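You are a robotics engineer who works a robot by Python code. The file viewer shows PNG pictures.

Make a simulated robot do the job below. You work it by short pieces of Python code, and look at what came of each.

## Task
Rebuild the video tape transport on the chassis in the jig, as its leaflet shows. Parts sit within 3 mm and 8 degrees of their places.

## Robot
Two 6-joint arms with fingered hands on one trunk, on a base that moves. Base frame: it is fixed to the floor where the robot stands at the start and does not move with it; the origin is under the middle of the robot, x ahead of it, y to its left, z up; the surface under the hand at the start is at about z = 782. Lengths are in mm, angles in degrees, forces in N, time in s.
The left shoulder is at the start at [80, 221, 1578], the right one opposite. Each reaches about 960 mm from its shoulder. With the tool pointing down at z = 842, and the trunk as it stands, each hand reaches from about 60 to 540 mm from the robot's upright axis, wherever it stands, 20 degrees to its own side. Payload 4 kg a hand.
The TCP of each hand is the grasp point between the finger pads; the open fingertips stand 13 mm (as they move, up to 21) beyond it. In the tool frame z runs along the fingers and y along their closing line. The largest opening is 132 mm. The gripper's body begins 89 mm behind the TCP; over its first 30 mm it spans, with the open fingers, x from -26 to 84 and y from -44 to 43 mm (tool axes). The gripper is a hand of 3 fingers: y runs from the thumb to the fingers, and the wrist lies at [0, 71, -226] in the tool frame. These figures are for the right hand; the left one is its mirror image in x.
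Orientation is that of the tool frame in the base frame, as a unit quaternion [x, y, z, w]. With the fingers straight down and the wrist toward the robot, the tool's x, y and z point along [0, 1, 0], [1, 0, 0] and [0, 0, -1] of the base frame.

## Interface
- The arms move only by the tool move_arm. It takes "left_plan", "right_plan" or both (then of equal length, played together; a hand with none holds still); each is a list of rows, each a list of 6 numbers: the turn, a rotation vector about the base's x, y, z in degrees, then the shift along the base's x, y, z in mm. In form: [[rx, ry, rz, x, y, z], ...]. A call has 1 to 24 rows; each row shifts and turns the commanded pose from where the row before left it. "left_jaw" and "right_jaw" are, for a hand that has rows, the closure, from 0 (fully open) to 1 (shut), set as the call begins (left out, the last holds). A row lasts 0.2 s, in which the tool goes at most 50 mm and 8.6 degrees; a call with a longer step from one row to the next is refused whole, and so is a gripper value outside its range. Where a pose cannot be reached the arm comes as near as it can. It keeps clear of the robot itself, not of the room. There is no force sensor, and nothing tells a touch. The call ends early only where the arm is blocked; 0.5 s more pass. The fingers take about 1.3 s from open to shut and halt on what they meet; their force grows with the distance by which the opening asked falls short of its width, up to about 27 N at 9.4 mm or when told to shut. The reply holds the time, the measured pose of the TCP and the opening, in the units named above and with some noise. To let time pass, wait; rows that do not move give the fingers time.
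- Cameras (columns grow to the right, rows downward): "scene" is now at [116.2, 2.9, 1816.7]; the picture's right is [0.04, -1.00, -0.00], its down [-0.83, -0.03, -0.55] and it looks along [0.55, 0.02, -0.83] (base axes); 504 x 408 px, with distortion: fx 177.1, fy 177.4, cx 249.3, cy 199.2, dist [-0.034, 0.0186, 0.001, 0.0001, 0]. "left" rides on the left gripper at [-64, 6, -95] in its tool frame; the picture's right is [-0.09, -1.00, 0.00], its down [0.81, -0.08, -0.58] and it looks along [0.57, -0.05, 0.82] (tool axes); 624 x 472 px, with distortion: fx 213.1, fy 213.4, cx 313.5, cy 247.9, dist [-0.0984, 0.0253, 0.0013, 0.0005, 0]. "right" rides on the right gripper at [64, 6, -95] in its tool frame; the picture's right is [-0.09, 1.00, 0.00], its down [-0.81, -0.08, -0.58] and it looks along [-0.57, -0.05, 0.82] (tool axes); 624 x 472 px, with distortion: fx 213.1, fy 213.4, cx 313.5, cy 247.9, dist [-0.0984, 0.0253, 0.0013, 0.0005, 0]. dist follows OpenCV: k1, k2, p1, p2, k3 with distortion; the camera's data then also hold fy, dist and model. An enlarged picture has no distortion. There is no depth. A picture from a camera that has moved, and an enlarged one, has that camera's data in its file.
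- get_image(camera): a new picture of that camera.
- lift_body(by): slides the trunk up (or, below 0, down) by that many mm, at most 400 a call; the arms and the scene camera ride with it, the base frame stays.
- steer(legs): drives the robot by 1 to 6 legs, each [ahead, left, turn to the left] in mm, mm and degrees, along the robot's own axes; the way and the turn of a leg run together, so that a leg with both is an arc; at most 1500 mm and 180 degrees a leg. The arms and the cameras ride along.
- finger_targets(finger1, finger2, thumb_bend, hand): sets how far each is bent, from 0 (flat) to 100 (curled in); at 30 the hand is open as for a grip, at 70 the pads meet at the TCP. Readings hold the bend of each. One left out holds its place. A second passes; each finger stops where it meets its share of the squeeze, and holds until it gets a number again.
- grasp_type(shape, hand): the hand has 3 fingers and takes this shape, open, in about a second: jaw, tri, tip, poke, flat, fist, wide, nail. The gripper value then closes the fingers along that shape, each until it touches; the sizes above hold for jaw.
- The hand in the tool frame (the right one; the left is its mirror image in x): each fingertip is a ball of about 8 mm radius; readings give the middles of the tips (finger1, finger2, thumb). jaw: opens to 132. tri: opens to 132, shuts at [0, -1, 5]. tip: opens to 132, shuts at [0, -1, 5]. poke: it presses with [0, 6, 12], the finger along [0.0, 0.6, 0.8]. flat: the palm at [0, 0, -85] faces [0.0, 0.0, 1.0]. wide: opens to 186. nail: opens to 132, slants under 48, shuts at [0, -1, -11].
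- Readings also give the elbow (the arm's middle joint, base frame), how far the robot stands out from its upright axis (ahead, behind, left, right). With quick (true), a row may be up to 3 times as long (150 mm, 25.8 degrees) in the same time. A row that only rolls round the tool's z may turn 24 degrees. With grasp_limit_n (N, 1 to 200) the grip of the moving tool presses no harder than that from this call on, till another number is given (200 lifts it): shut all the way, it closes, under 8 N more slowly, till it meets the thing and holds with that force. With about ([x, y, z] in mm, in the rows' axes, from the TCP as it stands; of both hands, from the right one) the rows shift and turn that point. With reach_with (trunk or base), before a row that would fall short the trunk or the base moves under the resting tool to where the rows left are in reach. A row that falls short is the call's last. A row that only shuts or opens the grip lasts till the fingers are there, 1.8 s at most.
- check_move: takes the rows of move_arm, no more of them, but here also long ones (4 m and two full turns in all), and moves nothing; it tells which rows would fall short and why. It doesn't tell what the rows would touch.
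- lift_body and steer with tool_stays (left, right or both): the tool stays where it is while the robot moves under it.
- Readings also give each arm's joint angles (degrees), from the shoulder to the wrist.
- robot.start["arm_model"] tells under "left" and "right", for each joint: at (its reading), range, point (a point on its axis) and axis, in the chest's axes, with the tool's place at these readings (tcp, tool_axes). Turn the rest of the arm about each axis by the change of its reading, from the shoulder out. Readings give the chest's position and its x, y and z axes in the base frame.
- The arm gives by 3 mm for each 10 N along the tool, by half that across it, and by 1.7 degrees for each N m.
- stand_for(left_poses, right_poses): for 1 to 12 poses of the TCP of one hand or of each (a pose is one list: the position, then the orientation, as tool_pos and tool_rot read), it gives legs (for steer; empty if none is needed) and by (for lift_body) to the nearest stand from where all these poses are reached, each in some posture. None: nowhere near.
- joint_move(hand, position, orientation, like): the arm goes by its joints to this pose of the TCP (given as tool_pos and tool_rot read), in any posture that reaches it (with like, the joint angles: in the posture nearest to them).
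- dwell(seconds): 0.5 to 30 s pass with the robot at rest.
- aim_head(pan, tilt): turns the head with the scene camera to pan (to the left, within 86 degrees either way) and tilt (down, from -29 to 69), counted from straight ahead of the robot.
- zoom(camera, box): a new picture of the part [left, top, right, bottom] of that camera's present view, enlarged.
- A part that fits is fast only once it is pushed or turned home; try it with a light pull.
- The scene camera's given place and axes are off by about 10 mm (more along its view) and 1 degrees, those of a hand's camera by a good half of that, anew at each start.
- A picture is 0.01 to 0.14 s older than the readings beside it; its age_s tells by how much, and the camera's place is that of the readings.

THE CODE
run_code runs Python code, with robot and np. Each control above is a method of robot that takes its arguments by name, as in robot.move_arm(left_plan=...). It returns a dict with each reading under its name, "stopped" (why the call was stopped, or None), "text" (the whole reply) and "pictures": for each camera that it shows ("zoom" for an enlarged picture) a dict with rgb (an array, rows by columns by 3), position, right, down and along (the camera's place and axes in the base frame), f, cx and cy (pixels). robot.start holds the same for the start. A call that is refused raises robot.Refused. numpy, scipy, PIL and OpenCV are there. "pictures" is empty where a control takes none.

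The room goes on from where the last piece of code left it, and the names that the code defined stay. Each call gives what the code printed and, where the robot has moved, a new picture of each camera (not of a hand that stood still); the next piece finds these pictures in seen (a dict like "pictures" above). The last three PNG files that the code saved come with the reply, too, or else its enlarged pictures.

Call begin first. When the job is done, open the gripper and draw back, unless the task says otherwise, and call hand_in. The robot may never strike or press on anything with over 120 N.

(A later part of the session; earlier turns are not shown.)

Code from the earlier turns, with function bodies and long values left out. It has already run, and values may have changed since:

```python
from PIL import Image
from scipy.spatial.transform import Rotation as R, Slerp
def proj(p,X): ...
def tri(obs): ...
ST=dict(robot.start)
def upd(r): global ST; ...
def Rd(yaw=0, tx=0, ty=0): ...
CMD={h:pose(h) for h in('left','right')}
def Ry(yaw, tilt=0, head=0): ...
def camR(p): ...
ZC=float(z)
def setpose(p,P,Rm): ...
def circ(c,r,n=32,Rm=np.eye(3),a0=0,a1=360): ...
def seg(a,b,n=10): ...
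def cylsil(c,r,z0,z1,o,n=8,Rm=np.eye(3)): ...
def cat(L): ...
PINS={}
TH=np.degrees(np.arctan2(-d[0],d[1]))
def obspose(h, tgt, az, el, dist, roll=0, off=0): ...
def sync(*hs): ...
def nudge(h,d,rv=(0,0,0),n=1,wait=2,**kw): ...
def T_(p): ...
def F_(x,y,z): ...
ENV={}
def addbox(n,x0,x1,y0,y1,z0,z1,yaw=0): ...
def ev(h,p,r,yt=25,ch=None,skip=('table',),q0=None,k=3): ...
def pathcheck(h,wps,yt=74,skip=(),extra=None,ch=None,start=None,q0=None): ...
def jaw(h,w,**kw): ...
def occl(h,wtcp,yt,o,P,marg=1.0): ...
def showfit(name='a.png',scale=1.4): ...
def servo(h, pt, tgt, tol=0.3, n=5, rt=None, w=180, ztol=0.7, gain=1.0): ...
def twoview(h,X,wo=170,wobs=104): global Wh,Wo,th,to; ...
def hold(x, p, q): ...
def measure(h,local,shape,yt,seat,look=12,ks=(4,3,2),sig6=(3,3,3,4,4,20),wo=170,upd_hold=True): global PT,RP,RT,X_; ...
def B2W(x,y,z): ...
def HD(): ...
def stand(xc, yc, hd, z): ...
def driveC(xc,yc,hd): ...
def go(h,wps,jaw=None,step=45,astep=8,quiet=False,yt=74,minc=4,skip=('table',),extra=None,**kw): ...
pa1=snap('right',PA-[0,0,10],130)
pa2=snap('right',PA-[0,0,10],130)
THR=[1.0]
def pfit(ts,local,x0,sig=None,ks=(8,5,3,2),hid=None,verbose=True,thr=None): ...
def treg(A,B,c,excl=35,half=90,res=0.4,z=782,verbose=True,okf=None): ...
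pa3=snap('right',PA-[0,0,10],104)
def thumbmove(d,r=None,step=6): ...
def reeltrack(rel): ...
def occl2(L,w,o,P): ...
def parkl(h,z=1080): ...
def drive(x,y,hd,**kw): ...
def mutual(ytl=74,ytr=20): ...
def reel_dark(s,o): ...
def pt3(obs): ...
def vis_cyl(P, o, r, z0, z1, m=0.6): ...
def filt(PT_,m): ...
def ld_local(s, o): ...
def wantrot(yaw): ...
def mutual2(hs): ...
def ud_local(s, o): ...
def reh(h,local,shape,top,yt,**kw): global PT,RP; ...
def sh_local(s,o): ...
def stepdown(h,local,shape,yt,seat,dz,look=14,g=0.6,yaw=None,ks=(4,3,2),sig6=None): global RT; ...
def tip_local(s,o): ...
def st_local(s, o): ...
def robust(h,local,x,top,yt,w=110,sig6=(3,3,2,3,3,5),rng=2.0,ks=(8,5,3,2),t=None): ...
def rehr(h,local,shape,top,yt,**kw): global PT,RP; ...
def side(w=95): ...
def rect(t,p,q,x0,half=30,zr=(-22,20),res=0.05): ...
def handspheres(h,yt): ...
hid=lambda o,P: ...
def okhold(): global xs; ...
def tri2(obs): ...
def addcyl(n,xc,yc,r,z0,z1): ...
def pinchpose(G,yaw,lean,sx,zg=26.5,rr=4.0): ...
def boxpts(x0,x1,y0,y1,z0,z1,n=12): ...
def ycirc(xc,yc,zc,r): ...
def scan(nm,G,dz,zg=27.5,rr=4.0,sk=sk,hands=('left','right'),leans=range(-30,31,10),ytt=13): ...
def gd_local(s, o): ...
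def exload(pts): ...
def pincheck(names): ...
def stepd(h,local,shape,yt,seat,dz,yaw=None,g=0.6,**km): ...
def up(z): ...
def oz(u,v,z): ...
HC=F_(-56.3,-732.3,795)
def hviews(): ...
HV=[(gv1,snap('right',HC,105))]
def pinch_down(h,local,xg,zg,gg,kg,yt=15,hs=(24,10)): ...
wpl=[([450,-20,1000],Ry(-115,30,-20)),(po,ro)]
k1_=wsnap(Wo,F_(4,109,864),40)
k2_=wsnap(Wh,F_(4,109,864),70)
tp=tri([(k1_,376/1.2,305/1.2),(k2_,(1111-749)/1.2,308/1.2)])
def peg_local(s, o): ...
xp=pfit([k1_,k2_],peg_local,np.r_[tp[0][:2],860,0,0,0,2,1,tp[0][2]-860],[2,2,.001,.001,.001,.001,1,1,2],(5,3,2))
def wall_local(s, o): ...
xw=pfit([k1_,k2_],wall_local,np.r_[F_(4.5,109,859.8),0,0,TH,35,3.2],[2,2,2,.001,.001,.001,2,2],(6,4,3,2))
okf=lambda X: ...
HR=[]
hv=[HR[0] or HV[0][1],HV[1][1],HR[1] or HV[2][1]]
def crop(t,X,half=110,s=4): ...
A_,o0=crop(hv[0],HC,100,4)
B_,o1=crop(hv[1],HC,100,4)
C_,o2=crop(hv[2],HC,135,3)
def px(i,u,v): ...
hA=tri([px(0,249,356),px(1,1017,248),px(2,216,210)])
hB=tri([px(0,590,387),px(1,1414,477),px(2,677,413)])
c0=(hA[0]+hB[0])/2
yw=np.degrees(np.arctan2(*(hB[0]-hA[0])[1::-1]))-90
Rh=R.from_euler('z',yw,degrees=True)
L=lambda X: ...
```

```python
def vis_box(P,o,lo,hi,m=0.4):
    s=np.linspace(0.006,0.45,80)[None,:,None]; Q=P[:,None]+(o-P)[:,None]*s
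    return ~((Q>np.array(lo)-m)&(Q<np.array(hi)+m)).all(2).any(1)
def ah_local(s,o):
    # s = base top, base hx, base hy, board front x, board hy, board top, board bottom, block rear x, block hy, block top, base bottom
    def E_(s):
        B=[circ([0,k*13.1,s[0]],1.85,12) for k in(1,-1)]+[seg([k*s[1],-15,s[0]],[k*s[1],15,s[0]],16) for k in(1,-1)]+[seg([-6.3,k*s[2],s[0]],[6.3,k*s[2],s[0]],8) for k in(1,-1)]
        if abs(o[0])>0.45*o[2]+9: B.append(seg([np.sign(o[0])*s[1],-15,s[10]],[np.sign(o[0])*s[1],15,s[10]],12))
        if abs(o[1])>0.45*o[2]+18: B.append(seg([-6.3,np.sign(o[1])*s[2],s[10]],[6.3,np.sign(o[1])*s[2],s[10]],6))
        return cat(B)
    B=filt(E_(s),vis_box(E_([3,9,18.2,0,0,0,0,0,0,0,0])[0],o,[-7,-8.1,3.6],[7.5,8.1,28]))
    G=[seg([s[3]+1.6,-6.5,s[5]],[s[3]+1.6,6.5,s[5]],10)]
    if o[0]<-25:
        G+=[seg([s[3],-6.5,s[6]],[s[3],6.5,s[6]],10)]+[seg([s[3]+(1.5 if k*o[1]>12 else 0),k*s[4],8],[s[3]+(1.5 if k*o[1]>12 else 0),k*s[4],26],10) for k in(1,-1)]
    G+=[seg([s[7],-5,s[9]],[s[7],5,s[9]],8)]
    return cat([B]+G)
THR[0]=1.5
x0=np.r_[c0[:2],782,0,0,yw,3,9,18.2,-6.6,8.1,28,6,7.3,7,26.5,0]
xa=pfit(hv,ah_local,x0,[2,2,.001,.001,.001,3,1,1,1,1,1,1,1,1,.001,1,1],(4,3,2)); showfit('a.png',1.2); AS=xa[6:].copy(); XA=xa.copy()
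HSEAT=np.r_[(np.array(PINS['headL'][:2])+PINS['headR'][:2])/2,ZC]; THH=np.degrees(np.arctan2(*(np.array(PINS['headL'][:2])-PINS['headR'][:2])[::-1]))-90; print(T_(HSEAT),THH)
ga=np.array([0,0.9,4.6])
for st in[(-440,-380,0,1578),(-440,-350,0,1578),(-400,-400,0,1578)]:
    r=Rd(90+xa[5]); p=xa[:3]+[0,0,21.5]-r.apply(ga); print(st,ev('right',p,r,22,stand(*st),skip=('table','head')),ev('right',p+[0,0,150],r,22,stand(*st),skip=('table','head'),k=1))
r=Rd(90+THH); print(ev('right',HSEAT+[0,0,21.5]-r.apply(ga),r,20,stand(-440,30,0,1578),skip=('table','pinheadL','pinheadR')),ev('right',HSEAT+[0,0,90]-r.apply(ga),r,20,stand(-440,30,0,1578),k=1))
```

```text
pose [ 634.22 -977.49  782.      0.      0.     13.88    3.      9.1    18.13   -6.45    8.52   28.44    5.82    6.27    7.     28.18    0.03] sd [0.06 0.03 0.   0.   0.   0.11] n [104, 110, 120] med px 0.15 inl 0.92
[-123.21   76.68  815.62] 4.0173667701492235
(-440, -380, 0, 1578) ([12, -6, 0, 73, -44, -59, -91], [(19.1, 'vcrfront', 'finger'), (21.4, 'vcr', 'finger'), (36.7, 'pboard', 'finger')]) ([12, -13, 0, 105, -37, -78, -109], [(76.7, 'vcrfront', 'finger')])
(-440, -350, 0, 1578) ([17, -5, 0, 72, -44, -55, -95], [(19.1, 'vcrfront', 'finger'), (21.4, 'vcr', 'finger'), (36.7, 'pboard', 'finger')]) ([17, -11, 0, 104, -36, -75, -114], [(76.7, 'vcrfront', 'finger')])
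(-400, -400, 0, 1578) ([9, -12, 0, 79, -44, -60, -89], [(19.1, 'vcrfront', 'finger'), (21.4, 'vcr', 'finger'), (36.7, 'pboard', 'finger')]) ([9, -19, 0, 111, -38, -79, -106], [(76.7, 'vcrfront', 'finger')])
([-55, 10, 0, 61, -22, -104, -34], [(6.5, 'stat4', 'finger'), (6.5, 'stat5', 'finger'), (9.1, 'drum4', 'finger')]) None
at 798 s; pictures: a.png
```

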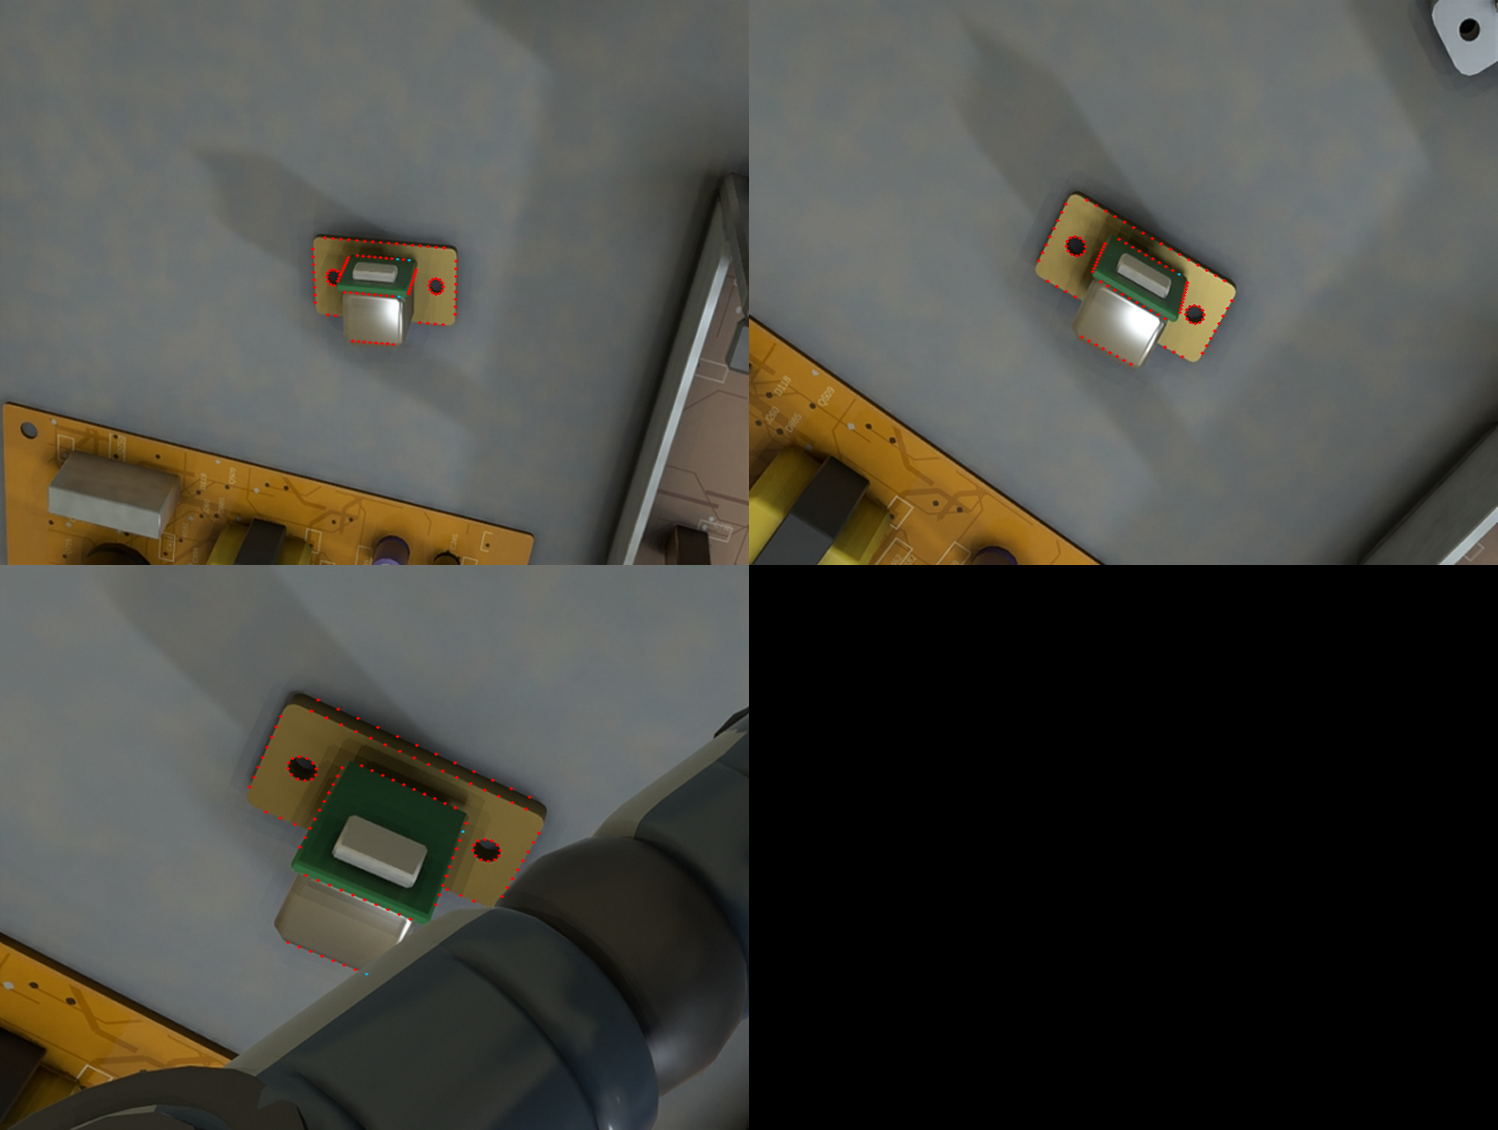

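```python
r=Rd(90+THH)
for st in[(-440,100,0,1578),(-440,150,0,1578),(-420,180,0,1578)]:
    print(st,ev('right',HSEAT+[0,0,21.5]-r.apply(ga),r,20,stand(*st),skip=('table','pinheadL','pinheadR'),k=1),ev('right',HSEAT+[0,0,110]-r.apply(ga),r,20,stand(*st),k=1))
    for az in(-25,-40):
        po,ro=obspose('left',HSEAT+[0,0,15],az,20,275,-10); print('   ',az,ev('left',po,ro,50,stand(*st),k=1))
driveC(-440,-380,0)
ra=Rd(90+xa[5]); ga=np.array([0,0.5,4.6]); pa_=xa[:3]+[0,0,21.5]-ra.apply(ga)
go('right',[(pa_+[0,0,150],ra),(pa_+[0,0,45],ra)],yt=22,jaw=1-24/132,skip=())
ka=dict(w=130,sig6=(3,3,2,.001,.001,4))
xa,p,q,pt=robust('right',ah_local,xa,21.5,20,rng=2.5,**ka); showfit('a.png',1.3)
```

```text
(-440, 100, 0, 1578) ([-48, 0, 0, 72, -26, -104, -41], [(6.5, 'stat4', 'finger')]) None
    -25 ([-100, -30, 0, 98, -38, -96, 0], [(77.2, 'driver', 'finger')])
    -40 ([-86, -38, 0, 101, -49, -73, -16], [(54.8, 'driver', 'finger')])
(-440, 150, 0, 1578) ([-42, -5, 0, 78, -29, -101, -46], [(6.5, 'stat4', 'finger')]) ([-42, -9, 0, 97, -31, -114, -54], [(60.2, 'stat4', 'finger')])
    -25 ([-98, -23, 0, 94, -39, -96, -3], [(77.2, 'driver', 'finger')])
    -40 ([-87, -32, 0, 99, -47, -77, -18], [(54.8, 'driver', 'finger')])
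(-420, 180, 0, 1578) ([-41, -10, 0, 83, -30, -100, -48], [(6.5, 'stat4', 'finger')]) ([-41, -14, 0, 102, -32, -113, -56], [(60.2, 'stat4', 'finger')])
    -25 ([-102, -18, 0, 91, -38, -100, -1], [(77.2, 'driver', 'finger')])
    -40 ([-95, -28, 0, 97, -45, -84, -15], [(54.8, 'driver', 'finger')])
base [228.7, -660.2, 3.9] t 801.1 L [ 546.61 -335.52 1079.67] R [ 589.04 -930.82 1078.67]
right at [ 634.17 -980.1   851.51] err [-0.17 -2.13 -1.59] [ 0.1   0.01 -0.1 ] w 23.5 q [12, -10, 0, 85, -41, -65, -97] t 803.1
   clearance (19.6, 'vcrfront', 'finger')
 x [ 632.45 -978.13  783.      0.     -0.     13.8 ] top in tool [ 1.21  2.24 47.01] n 110 score 84 w 23.5
at 803 s; pictures: scene, right, left, a.png
```

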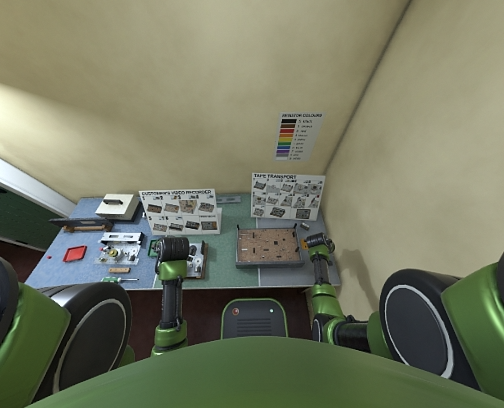

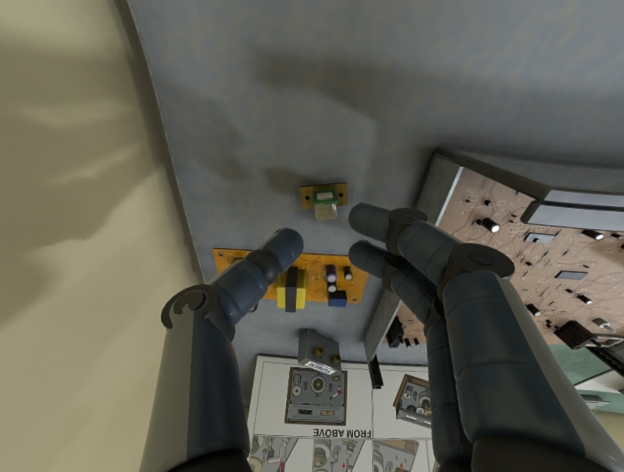

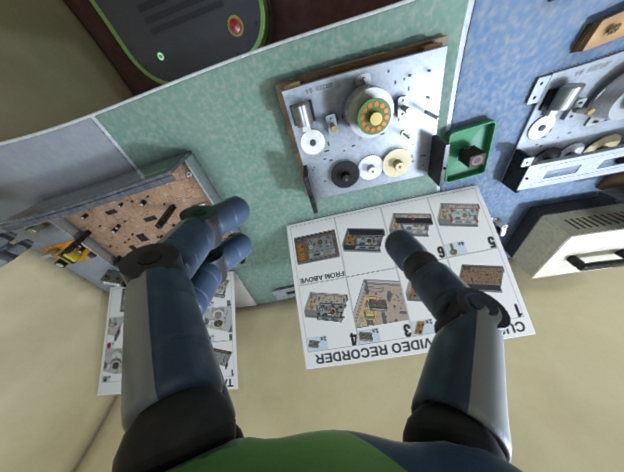

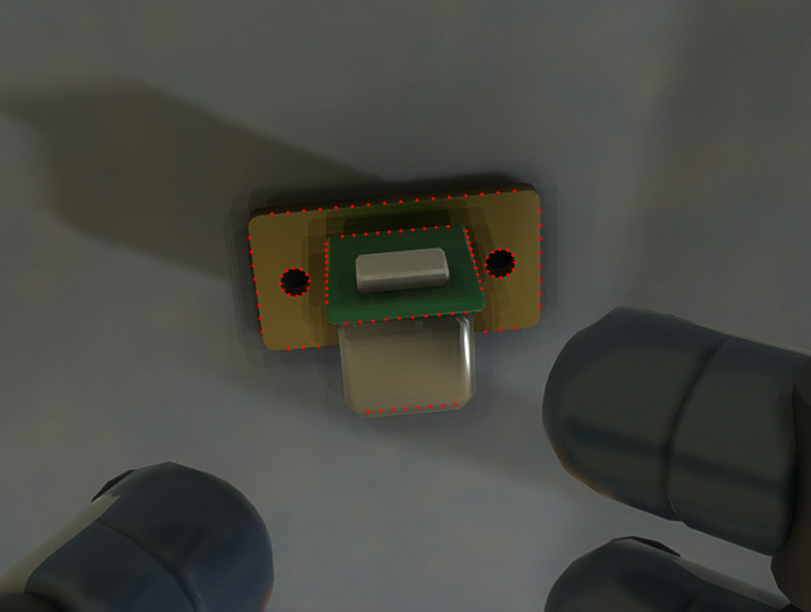

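```python
xa=pinch_down('right',ah_local,xa,21.5,ga,ka,yt=20,hs=(24,11)); showfit('b.png',1.1)
jaw('right',16,grasp_limit_n=7)
ka2=dict(w=130,sig6=(3,3,2,4,4,8),rng=1)
xa,p,q,pt=robust('right',ah_local,xa,21.5,16,**ka2); showfit('a.png',1.1)
```

```text
x [ 632.46 -978.13  782.98    0.     -0.     13.81] top in tool [ 1.21  2.24 47.03] n 110 score 84 w 23.5
d [ -1.6    1.48 -18.43]
 x [ 631.1  -978.6   782.17    0.     -0.     13.85] top in tool [-0.14  0.92 29.97] n 107 score 77 w 23.5
d [  0.04   0.51 -14.37]
 x [ 633.2  -978.13  782.39    0.     -0.     13.98] top in tool [ 0.62  0.61 14.54] n 99 score 71 w 23.5
d [-0.61 -0.02 -9.95]
 x [ 633.1  -978.21  782.59    0.     -0.     13.92] top in tool [0.75 0.83 4.98] n 100 score 66 w 23.5
d [-0.48  0.09 -0.23]
 x [ 632.39 -978.29  782.33    0.     -0.     13.86] top in tool [-0.52  0.72  5.41] n 97 score 65 w 23.5
d [ 0.27  0.21 -0.49]
 x [ 632.54 -978.34  782.14    0.     -0.     13.83] top in tool [-0.32 -0.12  5.27] n 102 score 72 w 23.5
d [ 0.28 -0.31 -0.4 ]
 x [ 631.93 -978.48  783.2     0.     -0.     13.95] top in tool [0.19 0.16 4.59] n 103 score 69 w 23.5
ask 16 w 12.7 [[12.0, 16.4, 5.7], [-11.7, 16.0, 5.7], [-0.2, -16.8, 5.4]]
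 x [ 632.61 -977.92  783.32    0.03    0.01   14.05] top in tool [-0.49  0.17  4.59] n 78 score 50 w 12.7
at 810 s; pictures: scene, right, b.png, a.png
```

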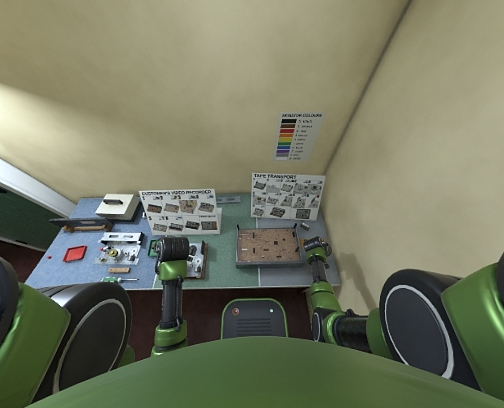

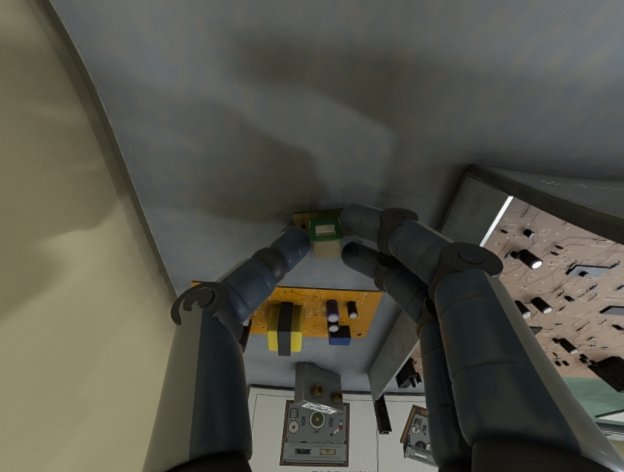

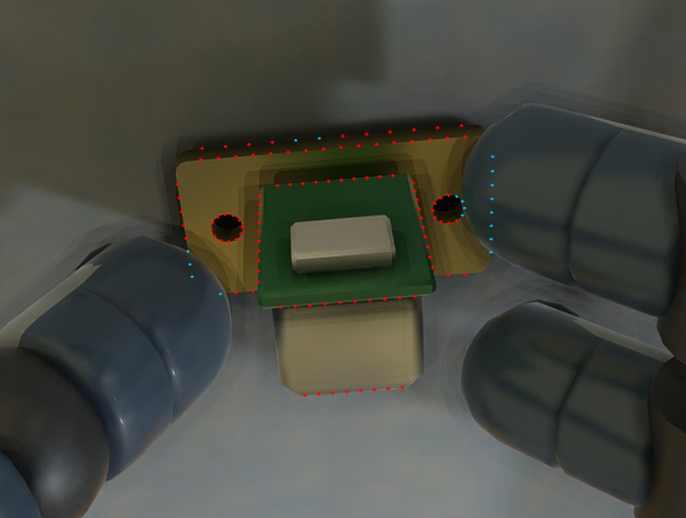

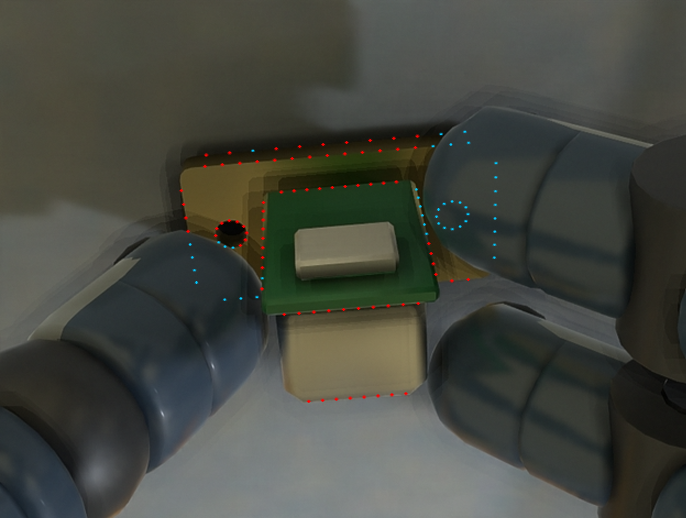

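```python
jaw('right',7,grasp_limit_n=7)
xa,p,q,pt=robust('right',ah_local,xa,21.5,13,w=130,sig6=(3,3,2,5,5,12),rng=1.5); PT,RP=hold(xa,p,q); showfit('b.png',1.1)
nudge('right',np.array([0,0,6.]),n=2)
xa=rehr('right',ah_local,AS,21.5,13,**ka2)
rows=[[0,0,0,0,0,8],[0,0,0,0,0,-8],[0,0,0,0,0,0]]*6
upd(robot.move_arm(right_plan=rows)); xa=rehr('right',ah_local,AS,21.5,13,**ka2); print(ST['time_s'],ST['right_fingertips']); showfit('a.png',1.1)
RT=wantrot(THH)
for dz in(60,10,0): print(dz,ev('right',HSEAT+[0,0,dz]-RT.apply(PT),RT,17,stand(-440,150,0,1578),skip=('table','pinheadL','pinheadR')))
```

```text
ask 7 w 12.1 [[11.7, 11.9, 3.9], [-12.3, 13.5, 4.3], [-0.2, -12.7, 2.8]]
 x [ 632.4  -977.67  784.51   -1.47    0.13    8.31] top in tool [-0.43  1.02  3.41] n 66 score 41 w 12.1
 x [ 631.4  -978.66  789.1    -2.95    1.11    7.57] top in tool [-1.35  1.06  4.54] n 66 score 44 w 12.1
 x [ 632.24 -977.74  790.28   -1.65   -0.62    6.97] top in tool [-0.76  0.84  3.7 ] n 65 score 48 w 12.3
815.8 [[11.9, 12.1, 5.4], [-12.2, 12.9, 5.1], [-0.2, -12.7, 2.8]]
60 ([-42, -10, 0, 94, -32, -106, -57], [(39.9, 'stat3', 'finger'), (39.9, 'stat4', 'finger'), (40.8, 'stat5', 'finger')])
10 ([-42, -8, 0, 83, -31, -98, -53], [(7.6, 'stat4', 'finger'), (7.6, 'stat5', 'finger'), (10.9, 'stat3', 'finger')])
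0 ([-42, -7, 0, 80, -30, -97, -52], [(1.7, 'stat4', 'finger'), (1.7, 'stat5', 'finger'), (6.8, 'drum4', 'finger')])
at 816 s; pictures: scene, right, b.png, a.png
```

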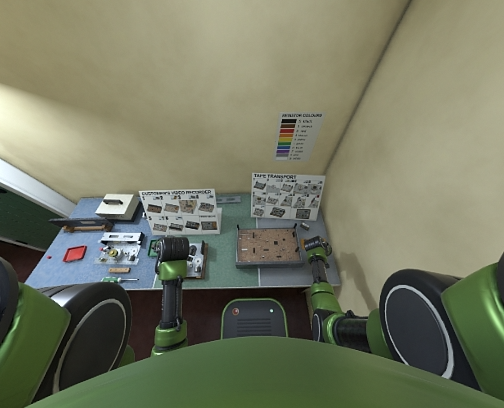

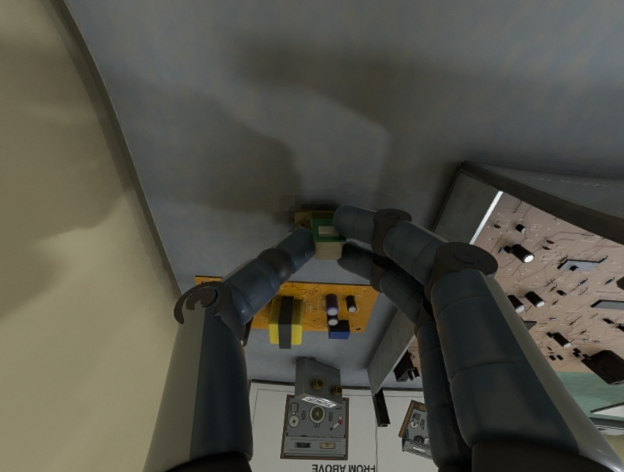

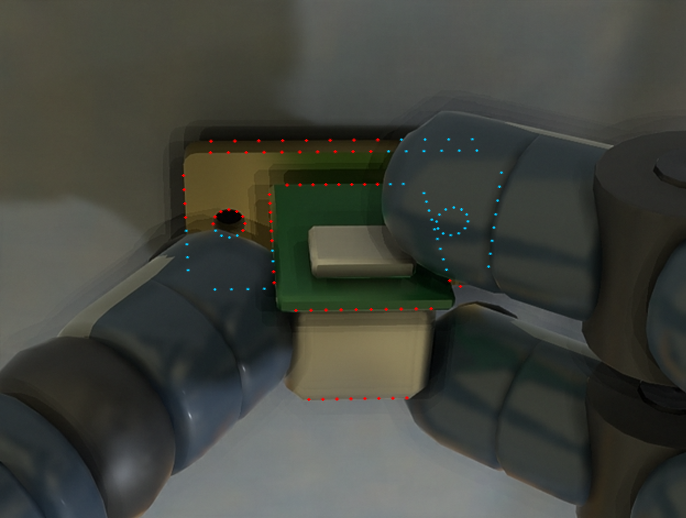

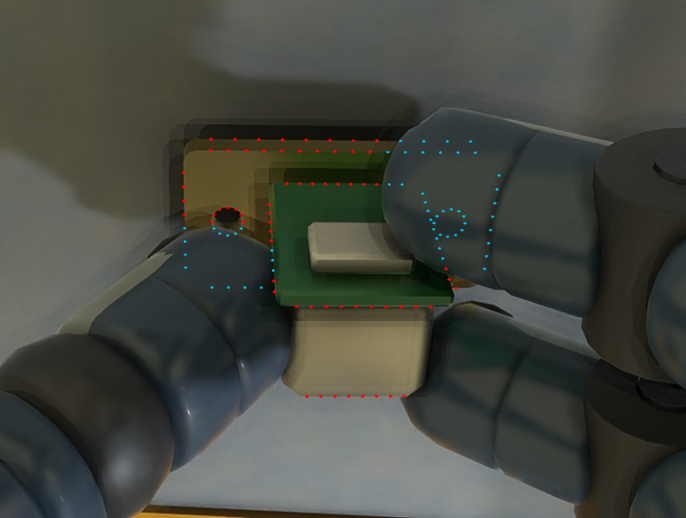

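```python
for i in range(2):
    rows=[[0,0,0,0,0,8],[0,0,0,0,0,-8],[0,0,0,0,0,0],[0,0,0,0,6,0],[0,0,0,0,-6,0],[0,0,0,0,0,0]]*4
    upd(robot.move_arm(right_plan=rows)); xa=rehr('right',ah_local,AS,21.5,13,**ka2); print(ST['time_s'],ST['right_fingertips'])
showfit('a.png',1.1)
```

```text
x [ 632.41 -976.73  790.07   -1.42   -0.9     6.85] top in tool [-0.49  0.83  3.19] n 65 score 43 w 12.3
820.9 [[11.9, 12.1, 5.4], [-12.2, 12.9, 5.1], [-0.2, -12.7, 2.8]]
 x [ 632.04 -975.74  790.12    0.95   -1.53    6.32] top in tool [-0.49  0.3   3.45] n 57 score 36 w 11.4
825.9 [[11.9, 12.1, 5.4], [-12.2, 11.9, 4.1], [0.2, -13.9, 4.2]]
at 826 s; pictures: scene, a.png
```

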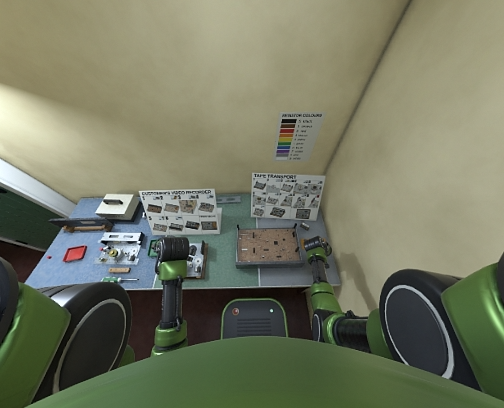

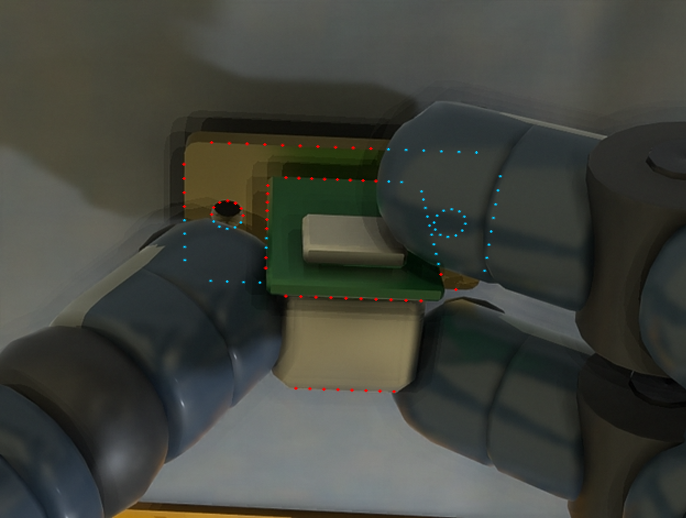

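```python
ENV.pop('head',None); sync('right'); p,q=CMD['right']
ex=exload([[0,-11,2,9],[0,11,2,9]])
go('right',[([p[0],p[1],965],None),(B2W(385,-230,965),wantrot(12))],yt=13,step=22,astep=3,extra=ex,skip=(),minc=-3)
xa=rehr('right',ah_local,AS,21.5,13,**ka2)
driveC(-440,150,0); xa=rehr('right',ah_local,AS,21.5,13,**ka2)
RT=wantrot(THH); pt=HSEAT+[0,0,35]-RT.apply(PT)
go('right',[(F_(-110,60,940),wantrot(10)),(pt+[0,0,25],RT),(pt,RT)],yt=13,step=20,astep=3,extra=ex)
po,ro=obspose('left',HSEAT+[0,0,15],-38,20,270,-10)
wpl=[([450,60,1000],Ry(-115,30,-25)),(po,ro)]
print(pathcheck('left',wpl,50,('table',)),mutual2([('right',pt,RT,14),('left',np.array(wpl[0][0],float),wpl[0][1],50)]),mutual2([('right',pt,RT,14),('left',po,ro,50)]),mutual2([('right',pt-[0,0,35],RT,14),('left',po,ro,50)]))
```

```text
right at [ 628.13 -864.32  964.77] err [-0.33 -0.64 -0.23] [-0.08  0.24  0.2 ] w 12.1 q [-11, -13, 0, 107, -40, -92, -97] t 829.0
   clearance (17.6, 'table', 'load')
 x [ 628.15 -863.51  939.71    0.09    1.13   11.83] top in tool [-0.79  0.6   3.54] n 66 score 48 w 12.1
base [186.2, -120.5, 4.4] t 832.4 L [ 505.71  200.29 1081.08] R [ 587.39 -328.16  963.41]
 x [ 588.29 -328.12  938.17   -3.87   -0.55   10.23] top in tool [-1.27  1.18  3.74] n 55 score 35 w 12.4
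right at [ 510.14 -174.62  877.04] err [-0.39  2.3   1.24] [-0.22 -0.04  0.15] w 11.8 q [-41, -10, 0, 90, -31, -100, -59] t 835.5
   clearance (18.6, 'pinheadR', 'load')
[((160.8, 'other', 'finger'), 12), ((54.3, 'driver', 'finger'), 22)] 104.91244385020826 94.37531301427643 75.86689958011574
at 836 s; pictures: scene, right, left, 3040_zoom.png, 3046_zoom.png
```

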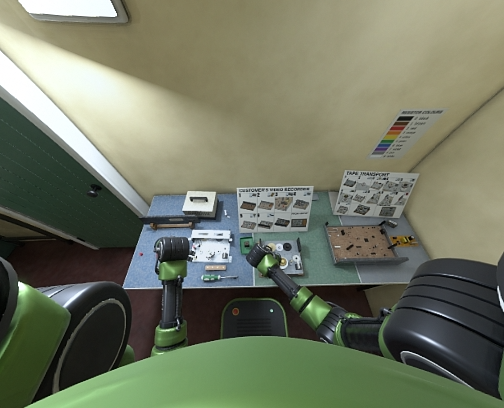

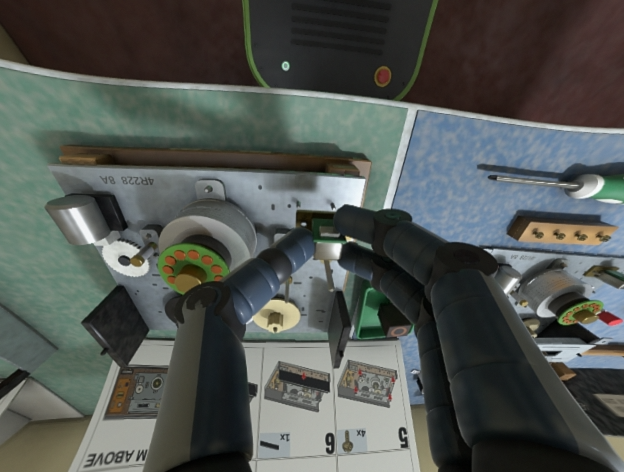

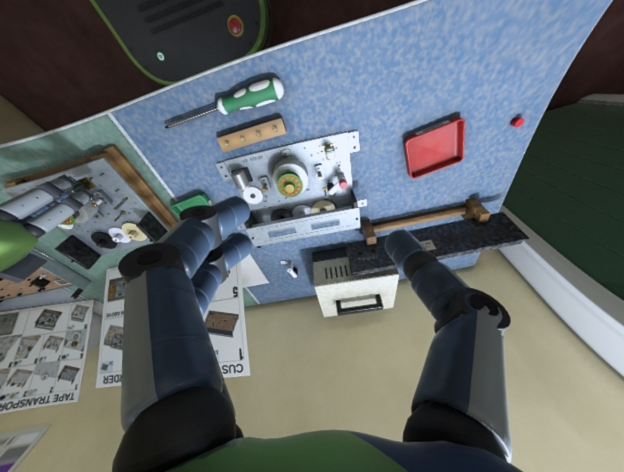

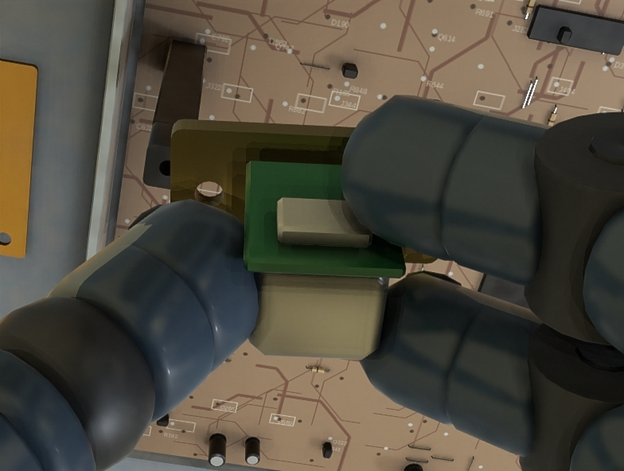

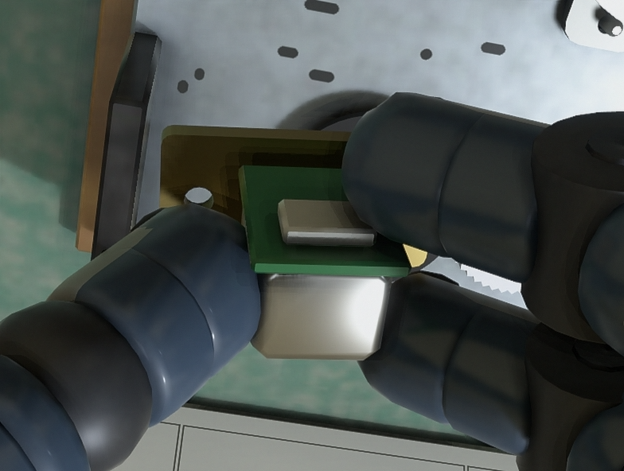

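```python
go('left',wpl,yt=50)
xa=rehr('right',ah_local,AS,21.5,13,**ka2)
kh=dict(look=6,ks=(8,5,3,2),sig6=(3,3,3,5,5,8),wo=130)
x=measure('right',ah_local,AS,13,HSEAT,**kh); showfit('a.png',1.3); pincheck(['headL','headR'])
RT=wantrot(THH)
for dz in(10,5,0): print(dz,ev('right',HSEAT+[0,0,dz]-RT.apply(PT),RT,14,skip=('table','pinheadL','pinheadR')))
```

```text
left at [396.27 -85.05 879.27] err [-3.78  2.38  1.05] [-0.03  0.11  0.05] w 80.0 q [-88, -30, 0, 98, -46, -80, -17] t 838.0
   clearance (54.3, 'driver', 'finger')
 x [ 510.41 -172.55  851.73    2.21    1.32    4.21] top in tool [-1.1   0.83  3.89] n 66 score 44 w 11.8
marks 12 7
part-seat [-0.56  3.07 35.01] tilt [1.72 1.72] yaw 4.1 slip [ 0.44  0.03 -1.05] n [66, 83] score 93 w 11.8
hand headL [0.1  0.12] n16 | hand headR [-0.05  0.01] n16 | obs headL [0.13 0.03] n16 | obs headR [0.09 0.  ] n16
10 ([-42, -8, 0, 84, -32, -97, -56], [(9.4, 'stat4', 'finger'), (9.5, 'stat5', 'finger'), (11.6, 'stat3', 'finger')])
5 ([-42, -8, 0, 82, -32, -96, -55], [(6.8, 'stat4', 'finger'), (6.9, 'stat5', 'finger'), (9.3, 'stat3', 'finger')])
0 ([-42, -7, 0, 81, -32, -96, -55], [(2.9, 'stat4', 'finger'), (2.9, 'stat5', 'finger'), (7.6, 'stat3', 'finger')])
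at 838 s; pictures: scene, left, a.png
```

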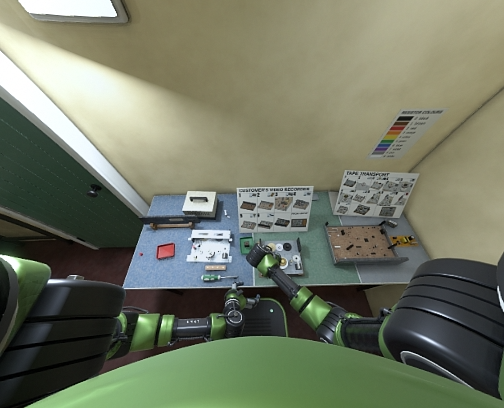

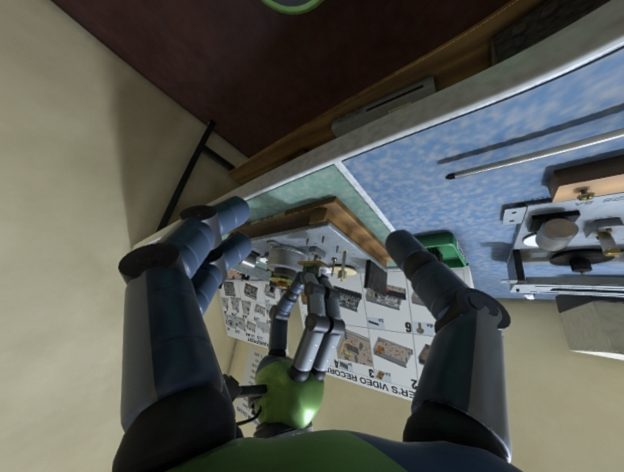

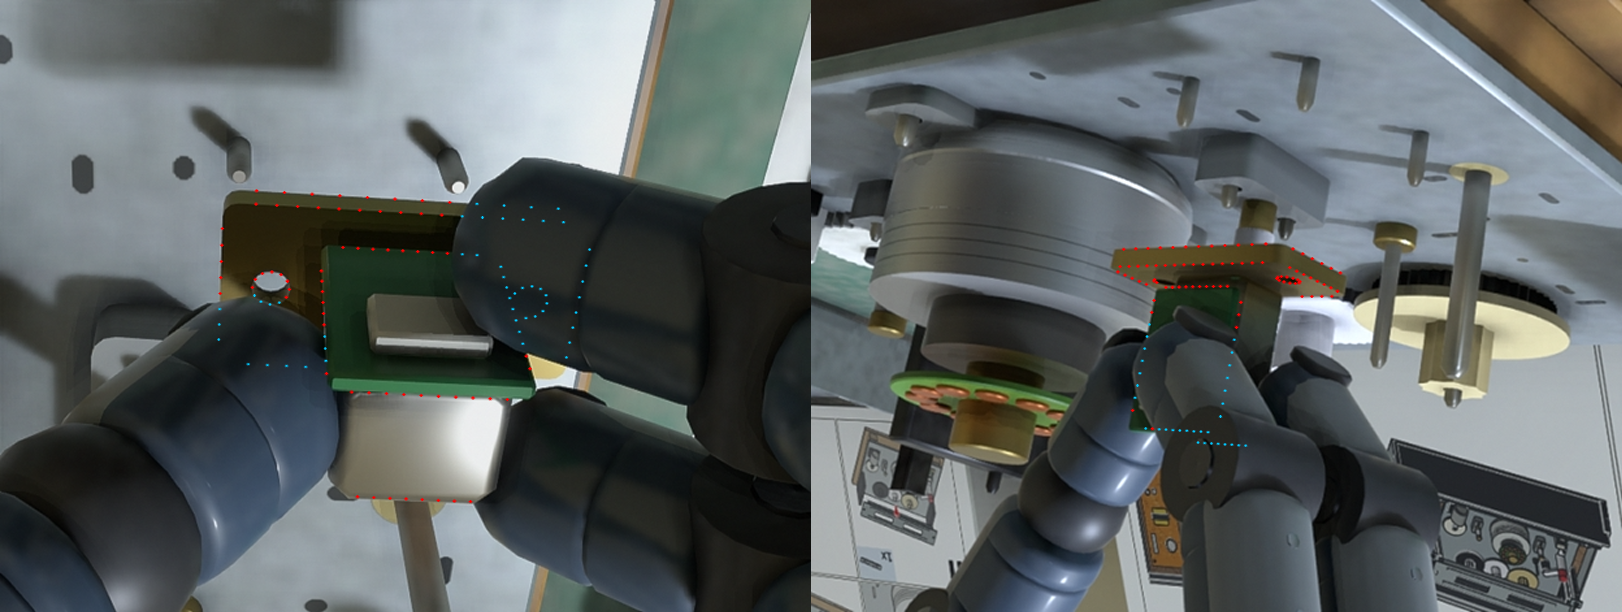

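```python
W_=servo('right',PT,HSEAT+[0,0,20],rt=RT,tol=0.6,ztol=1,gain=0.7,n=2)
x=measure('right',ah_local,AS,13,HSEAT,**kh); RT=wantrot(THH)
W_=servo('right',PT,HSEAT+[0,0,11.8],rt=RT,tol=0.4,ztol=0.8,gain=0.6,n=4)
x=measure('right',ah_local,AS,13,HSEAT,**kh); showfit('a.png',1.3)
```

```text
servo err [  0.56  -3.07 -15.03] rot [-1.72 -1.73 -0.07] marks 12
 servo err [-0.36 -0.24  1.04] rot [-0.08 -0.13 -0.06] marks 10
 servo err [-0.57 -0.16  1.04] rot [-0.08 -0.13 -0.05] marks 10
marks 10 7
part-seat [ 0.52  0.19 19.06] tilt [0.06 0.2 ] yaw 4.0 slip [-0.07  0.02  0.11] n [66, 83] score 94 w 11.8
 servo err [-0.51 -0.19 -7.25] rot [-0.06 -0.2  -0.01] marks 10
 servo err [ 1.14  1.1  -0.14] rot [-0.04 -0.21  0.03] marks 9
 servo err [-0.59  0.54 -0.65] rot [-0.05 -0.21 -0.  ] marks 9
 servo err [-0.42 -0.56 -0.05] rot [-0.03  0.24 -0.01] marks 9
 servo err [-0.11  0.26 -0.53] rot [-0.06  0.27  0.01] marks 9
marks 9 6
part-seat [ 0.09 -0.29 12.33] tilt [-0.01 -0.25] yaw 4.0 slip [-0.02 -0.03 -0.02] n [66, 85] score 101 w 11.8
at 843 s; pictures: scene, right, a.png
```

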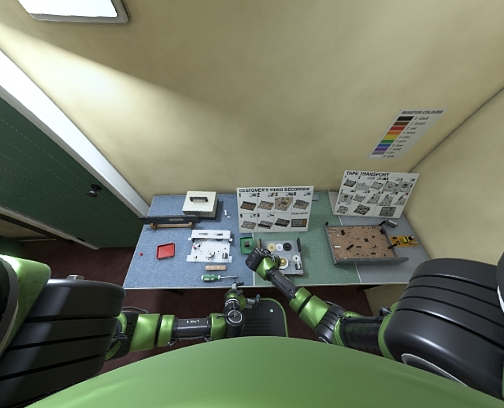

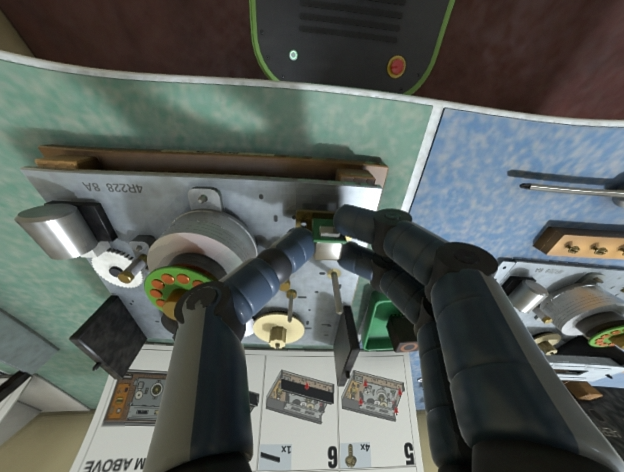

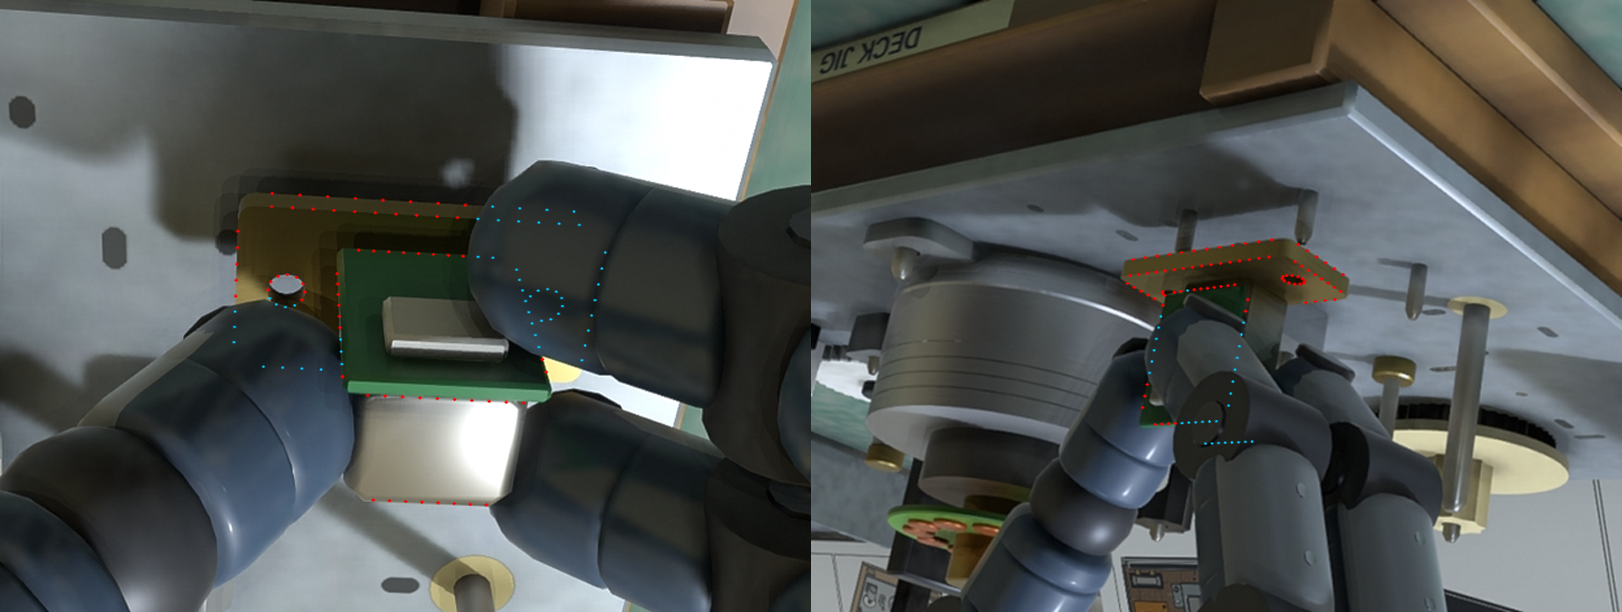

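```python
for dz in (4.5,3.5):
    z0=X_[2]; x=stepd('right',ah_local,AS,13,HSEAT,dz,THH,**kh)
    if z0-x[2]<dz-1.6 or np.abs(x[3:5]).max()>4: print('check'); break
showfit('a.png',1.3)
```

```text
marks 9 5
part-seat [-0.17  0.07  7.83] tilt [ 0.07 -0.27] yaw 4.1 slip [-0.05 -0.    0.1 ] n [66, 83] score 98 w 11.8
marks 9 6
part-seat [-0.33  0.43  3.77] tilt [-0.04 -0.25] yaw 3.9 slip [ 0.06 -0.02 -0.08] n [66, 79] score 91 w 11.8
at 845 s; pictures: scene, right, a.png
```

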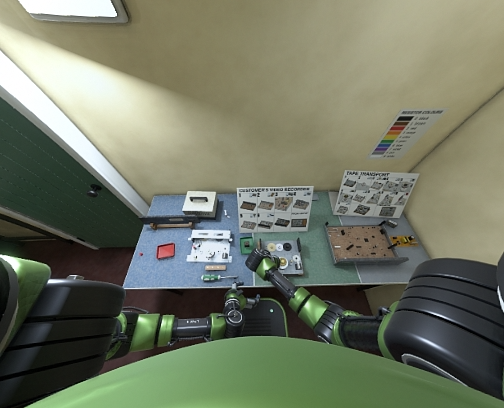

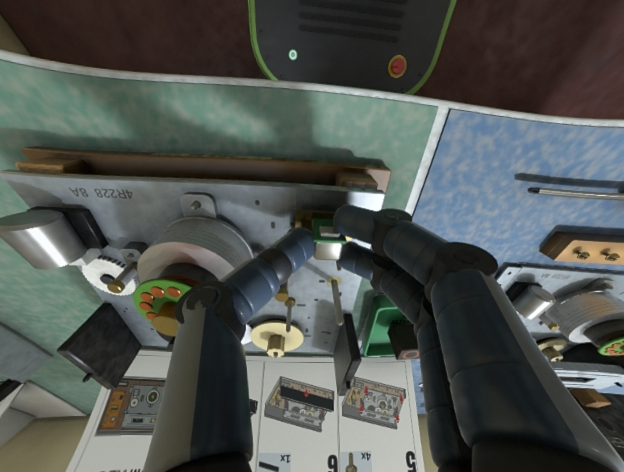

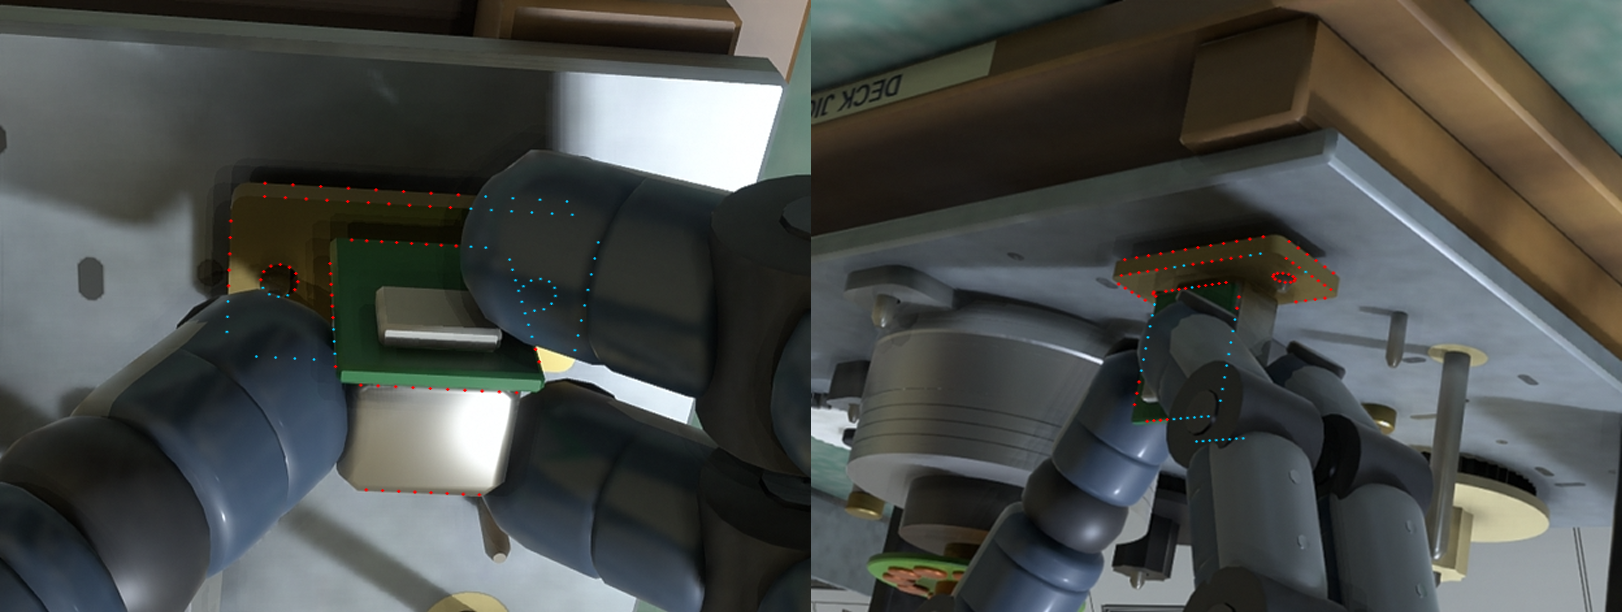

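```python
nudge('right',np.array([0.2,-0.2,-0.8]))
jaw('right',17)
nudge('right',np.array([0,0,18.]),n=3); nudge('right',np.array([0,0,25.]),n=2)
p,q=twoview('right',HSEAT+[0,0,12],120,90)
x=pfit([th,to],ah_local,np.r_[HSEAT,0,0,THH,AS],[3,3,3,4,4,10]+[.001]*11,(6,4,3,2),lambda o,P:occl('right',Wh['wtcp'],17,o,P,0),False); print(x[:3]-HSEAT,x[3:6]); XAH=x.copy(); showfit('a.png',1.3)
addbox('ahbase',-132.5,-114,58.4,95,ZC,ZC+3.2); addbox('ahblock',-132.3,-115.7,68.3,85.1,ZC,ZC+28.5)
for nm in('pa1','pa2','pa3'): t=globals()[nm]; print(nm,t['position'],t['f'])
Image.fromarray(np.hstack([pa1['rgb'],pa2['rgb'],pa3['rgb']])).save('b.png')
```

```text
ask 17 w 17.4 [[12.1, 16.2, 5.5], [-11.8, 16.2, 4.9], [0.2, -16.7, 4.1]]
marks 14 6
[ 0.17 -0.27 -0.13] [-0.05  0.01  2.81]
pa1 [759.8   73.76 996.35] 900.7
pa2 [872.08  91.9  989.04] 851.4
pa3 [724.66  70.01 930.64] 1258.1
at 849 s; pictures: scene, right, a.png, b.png
```

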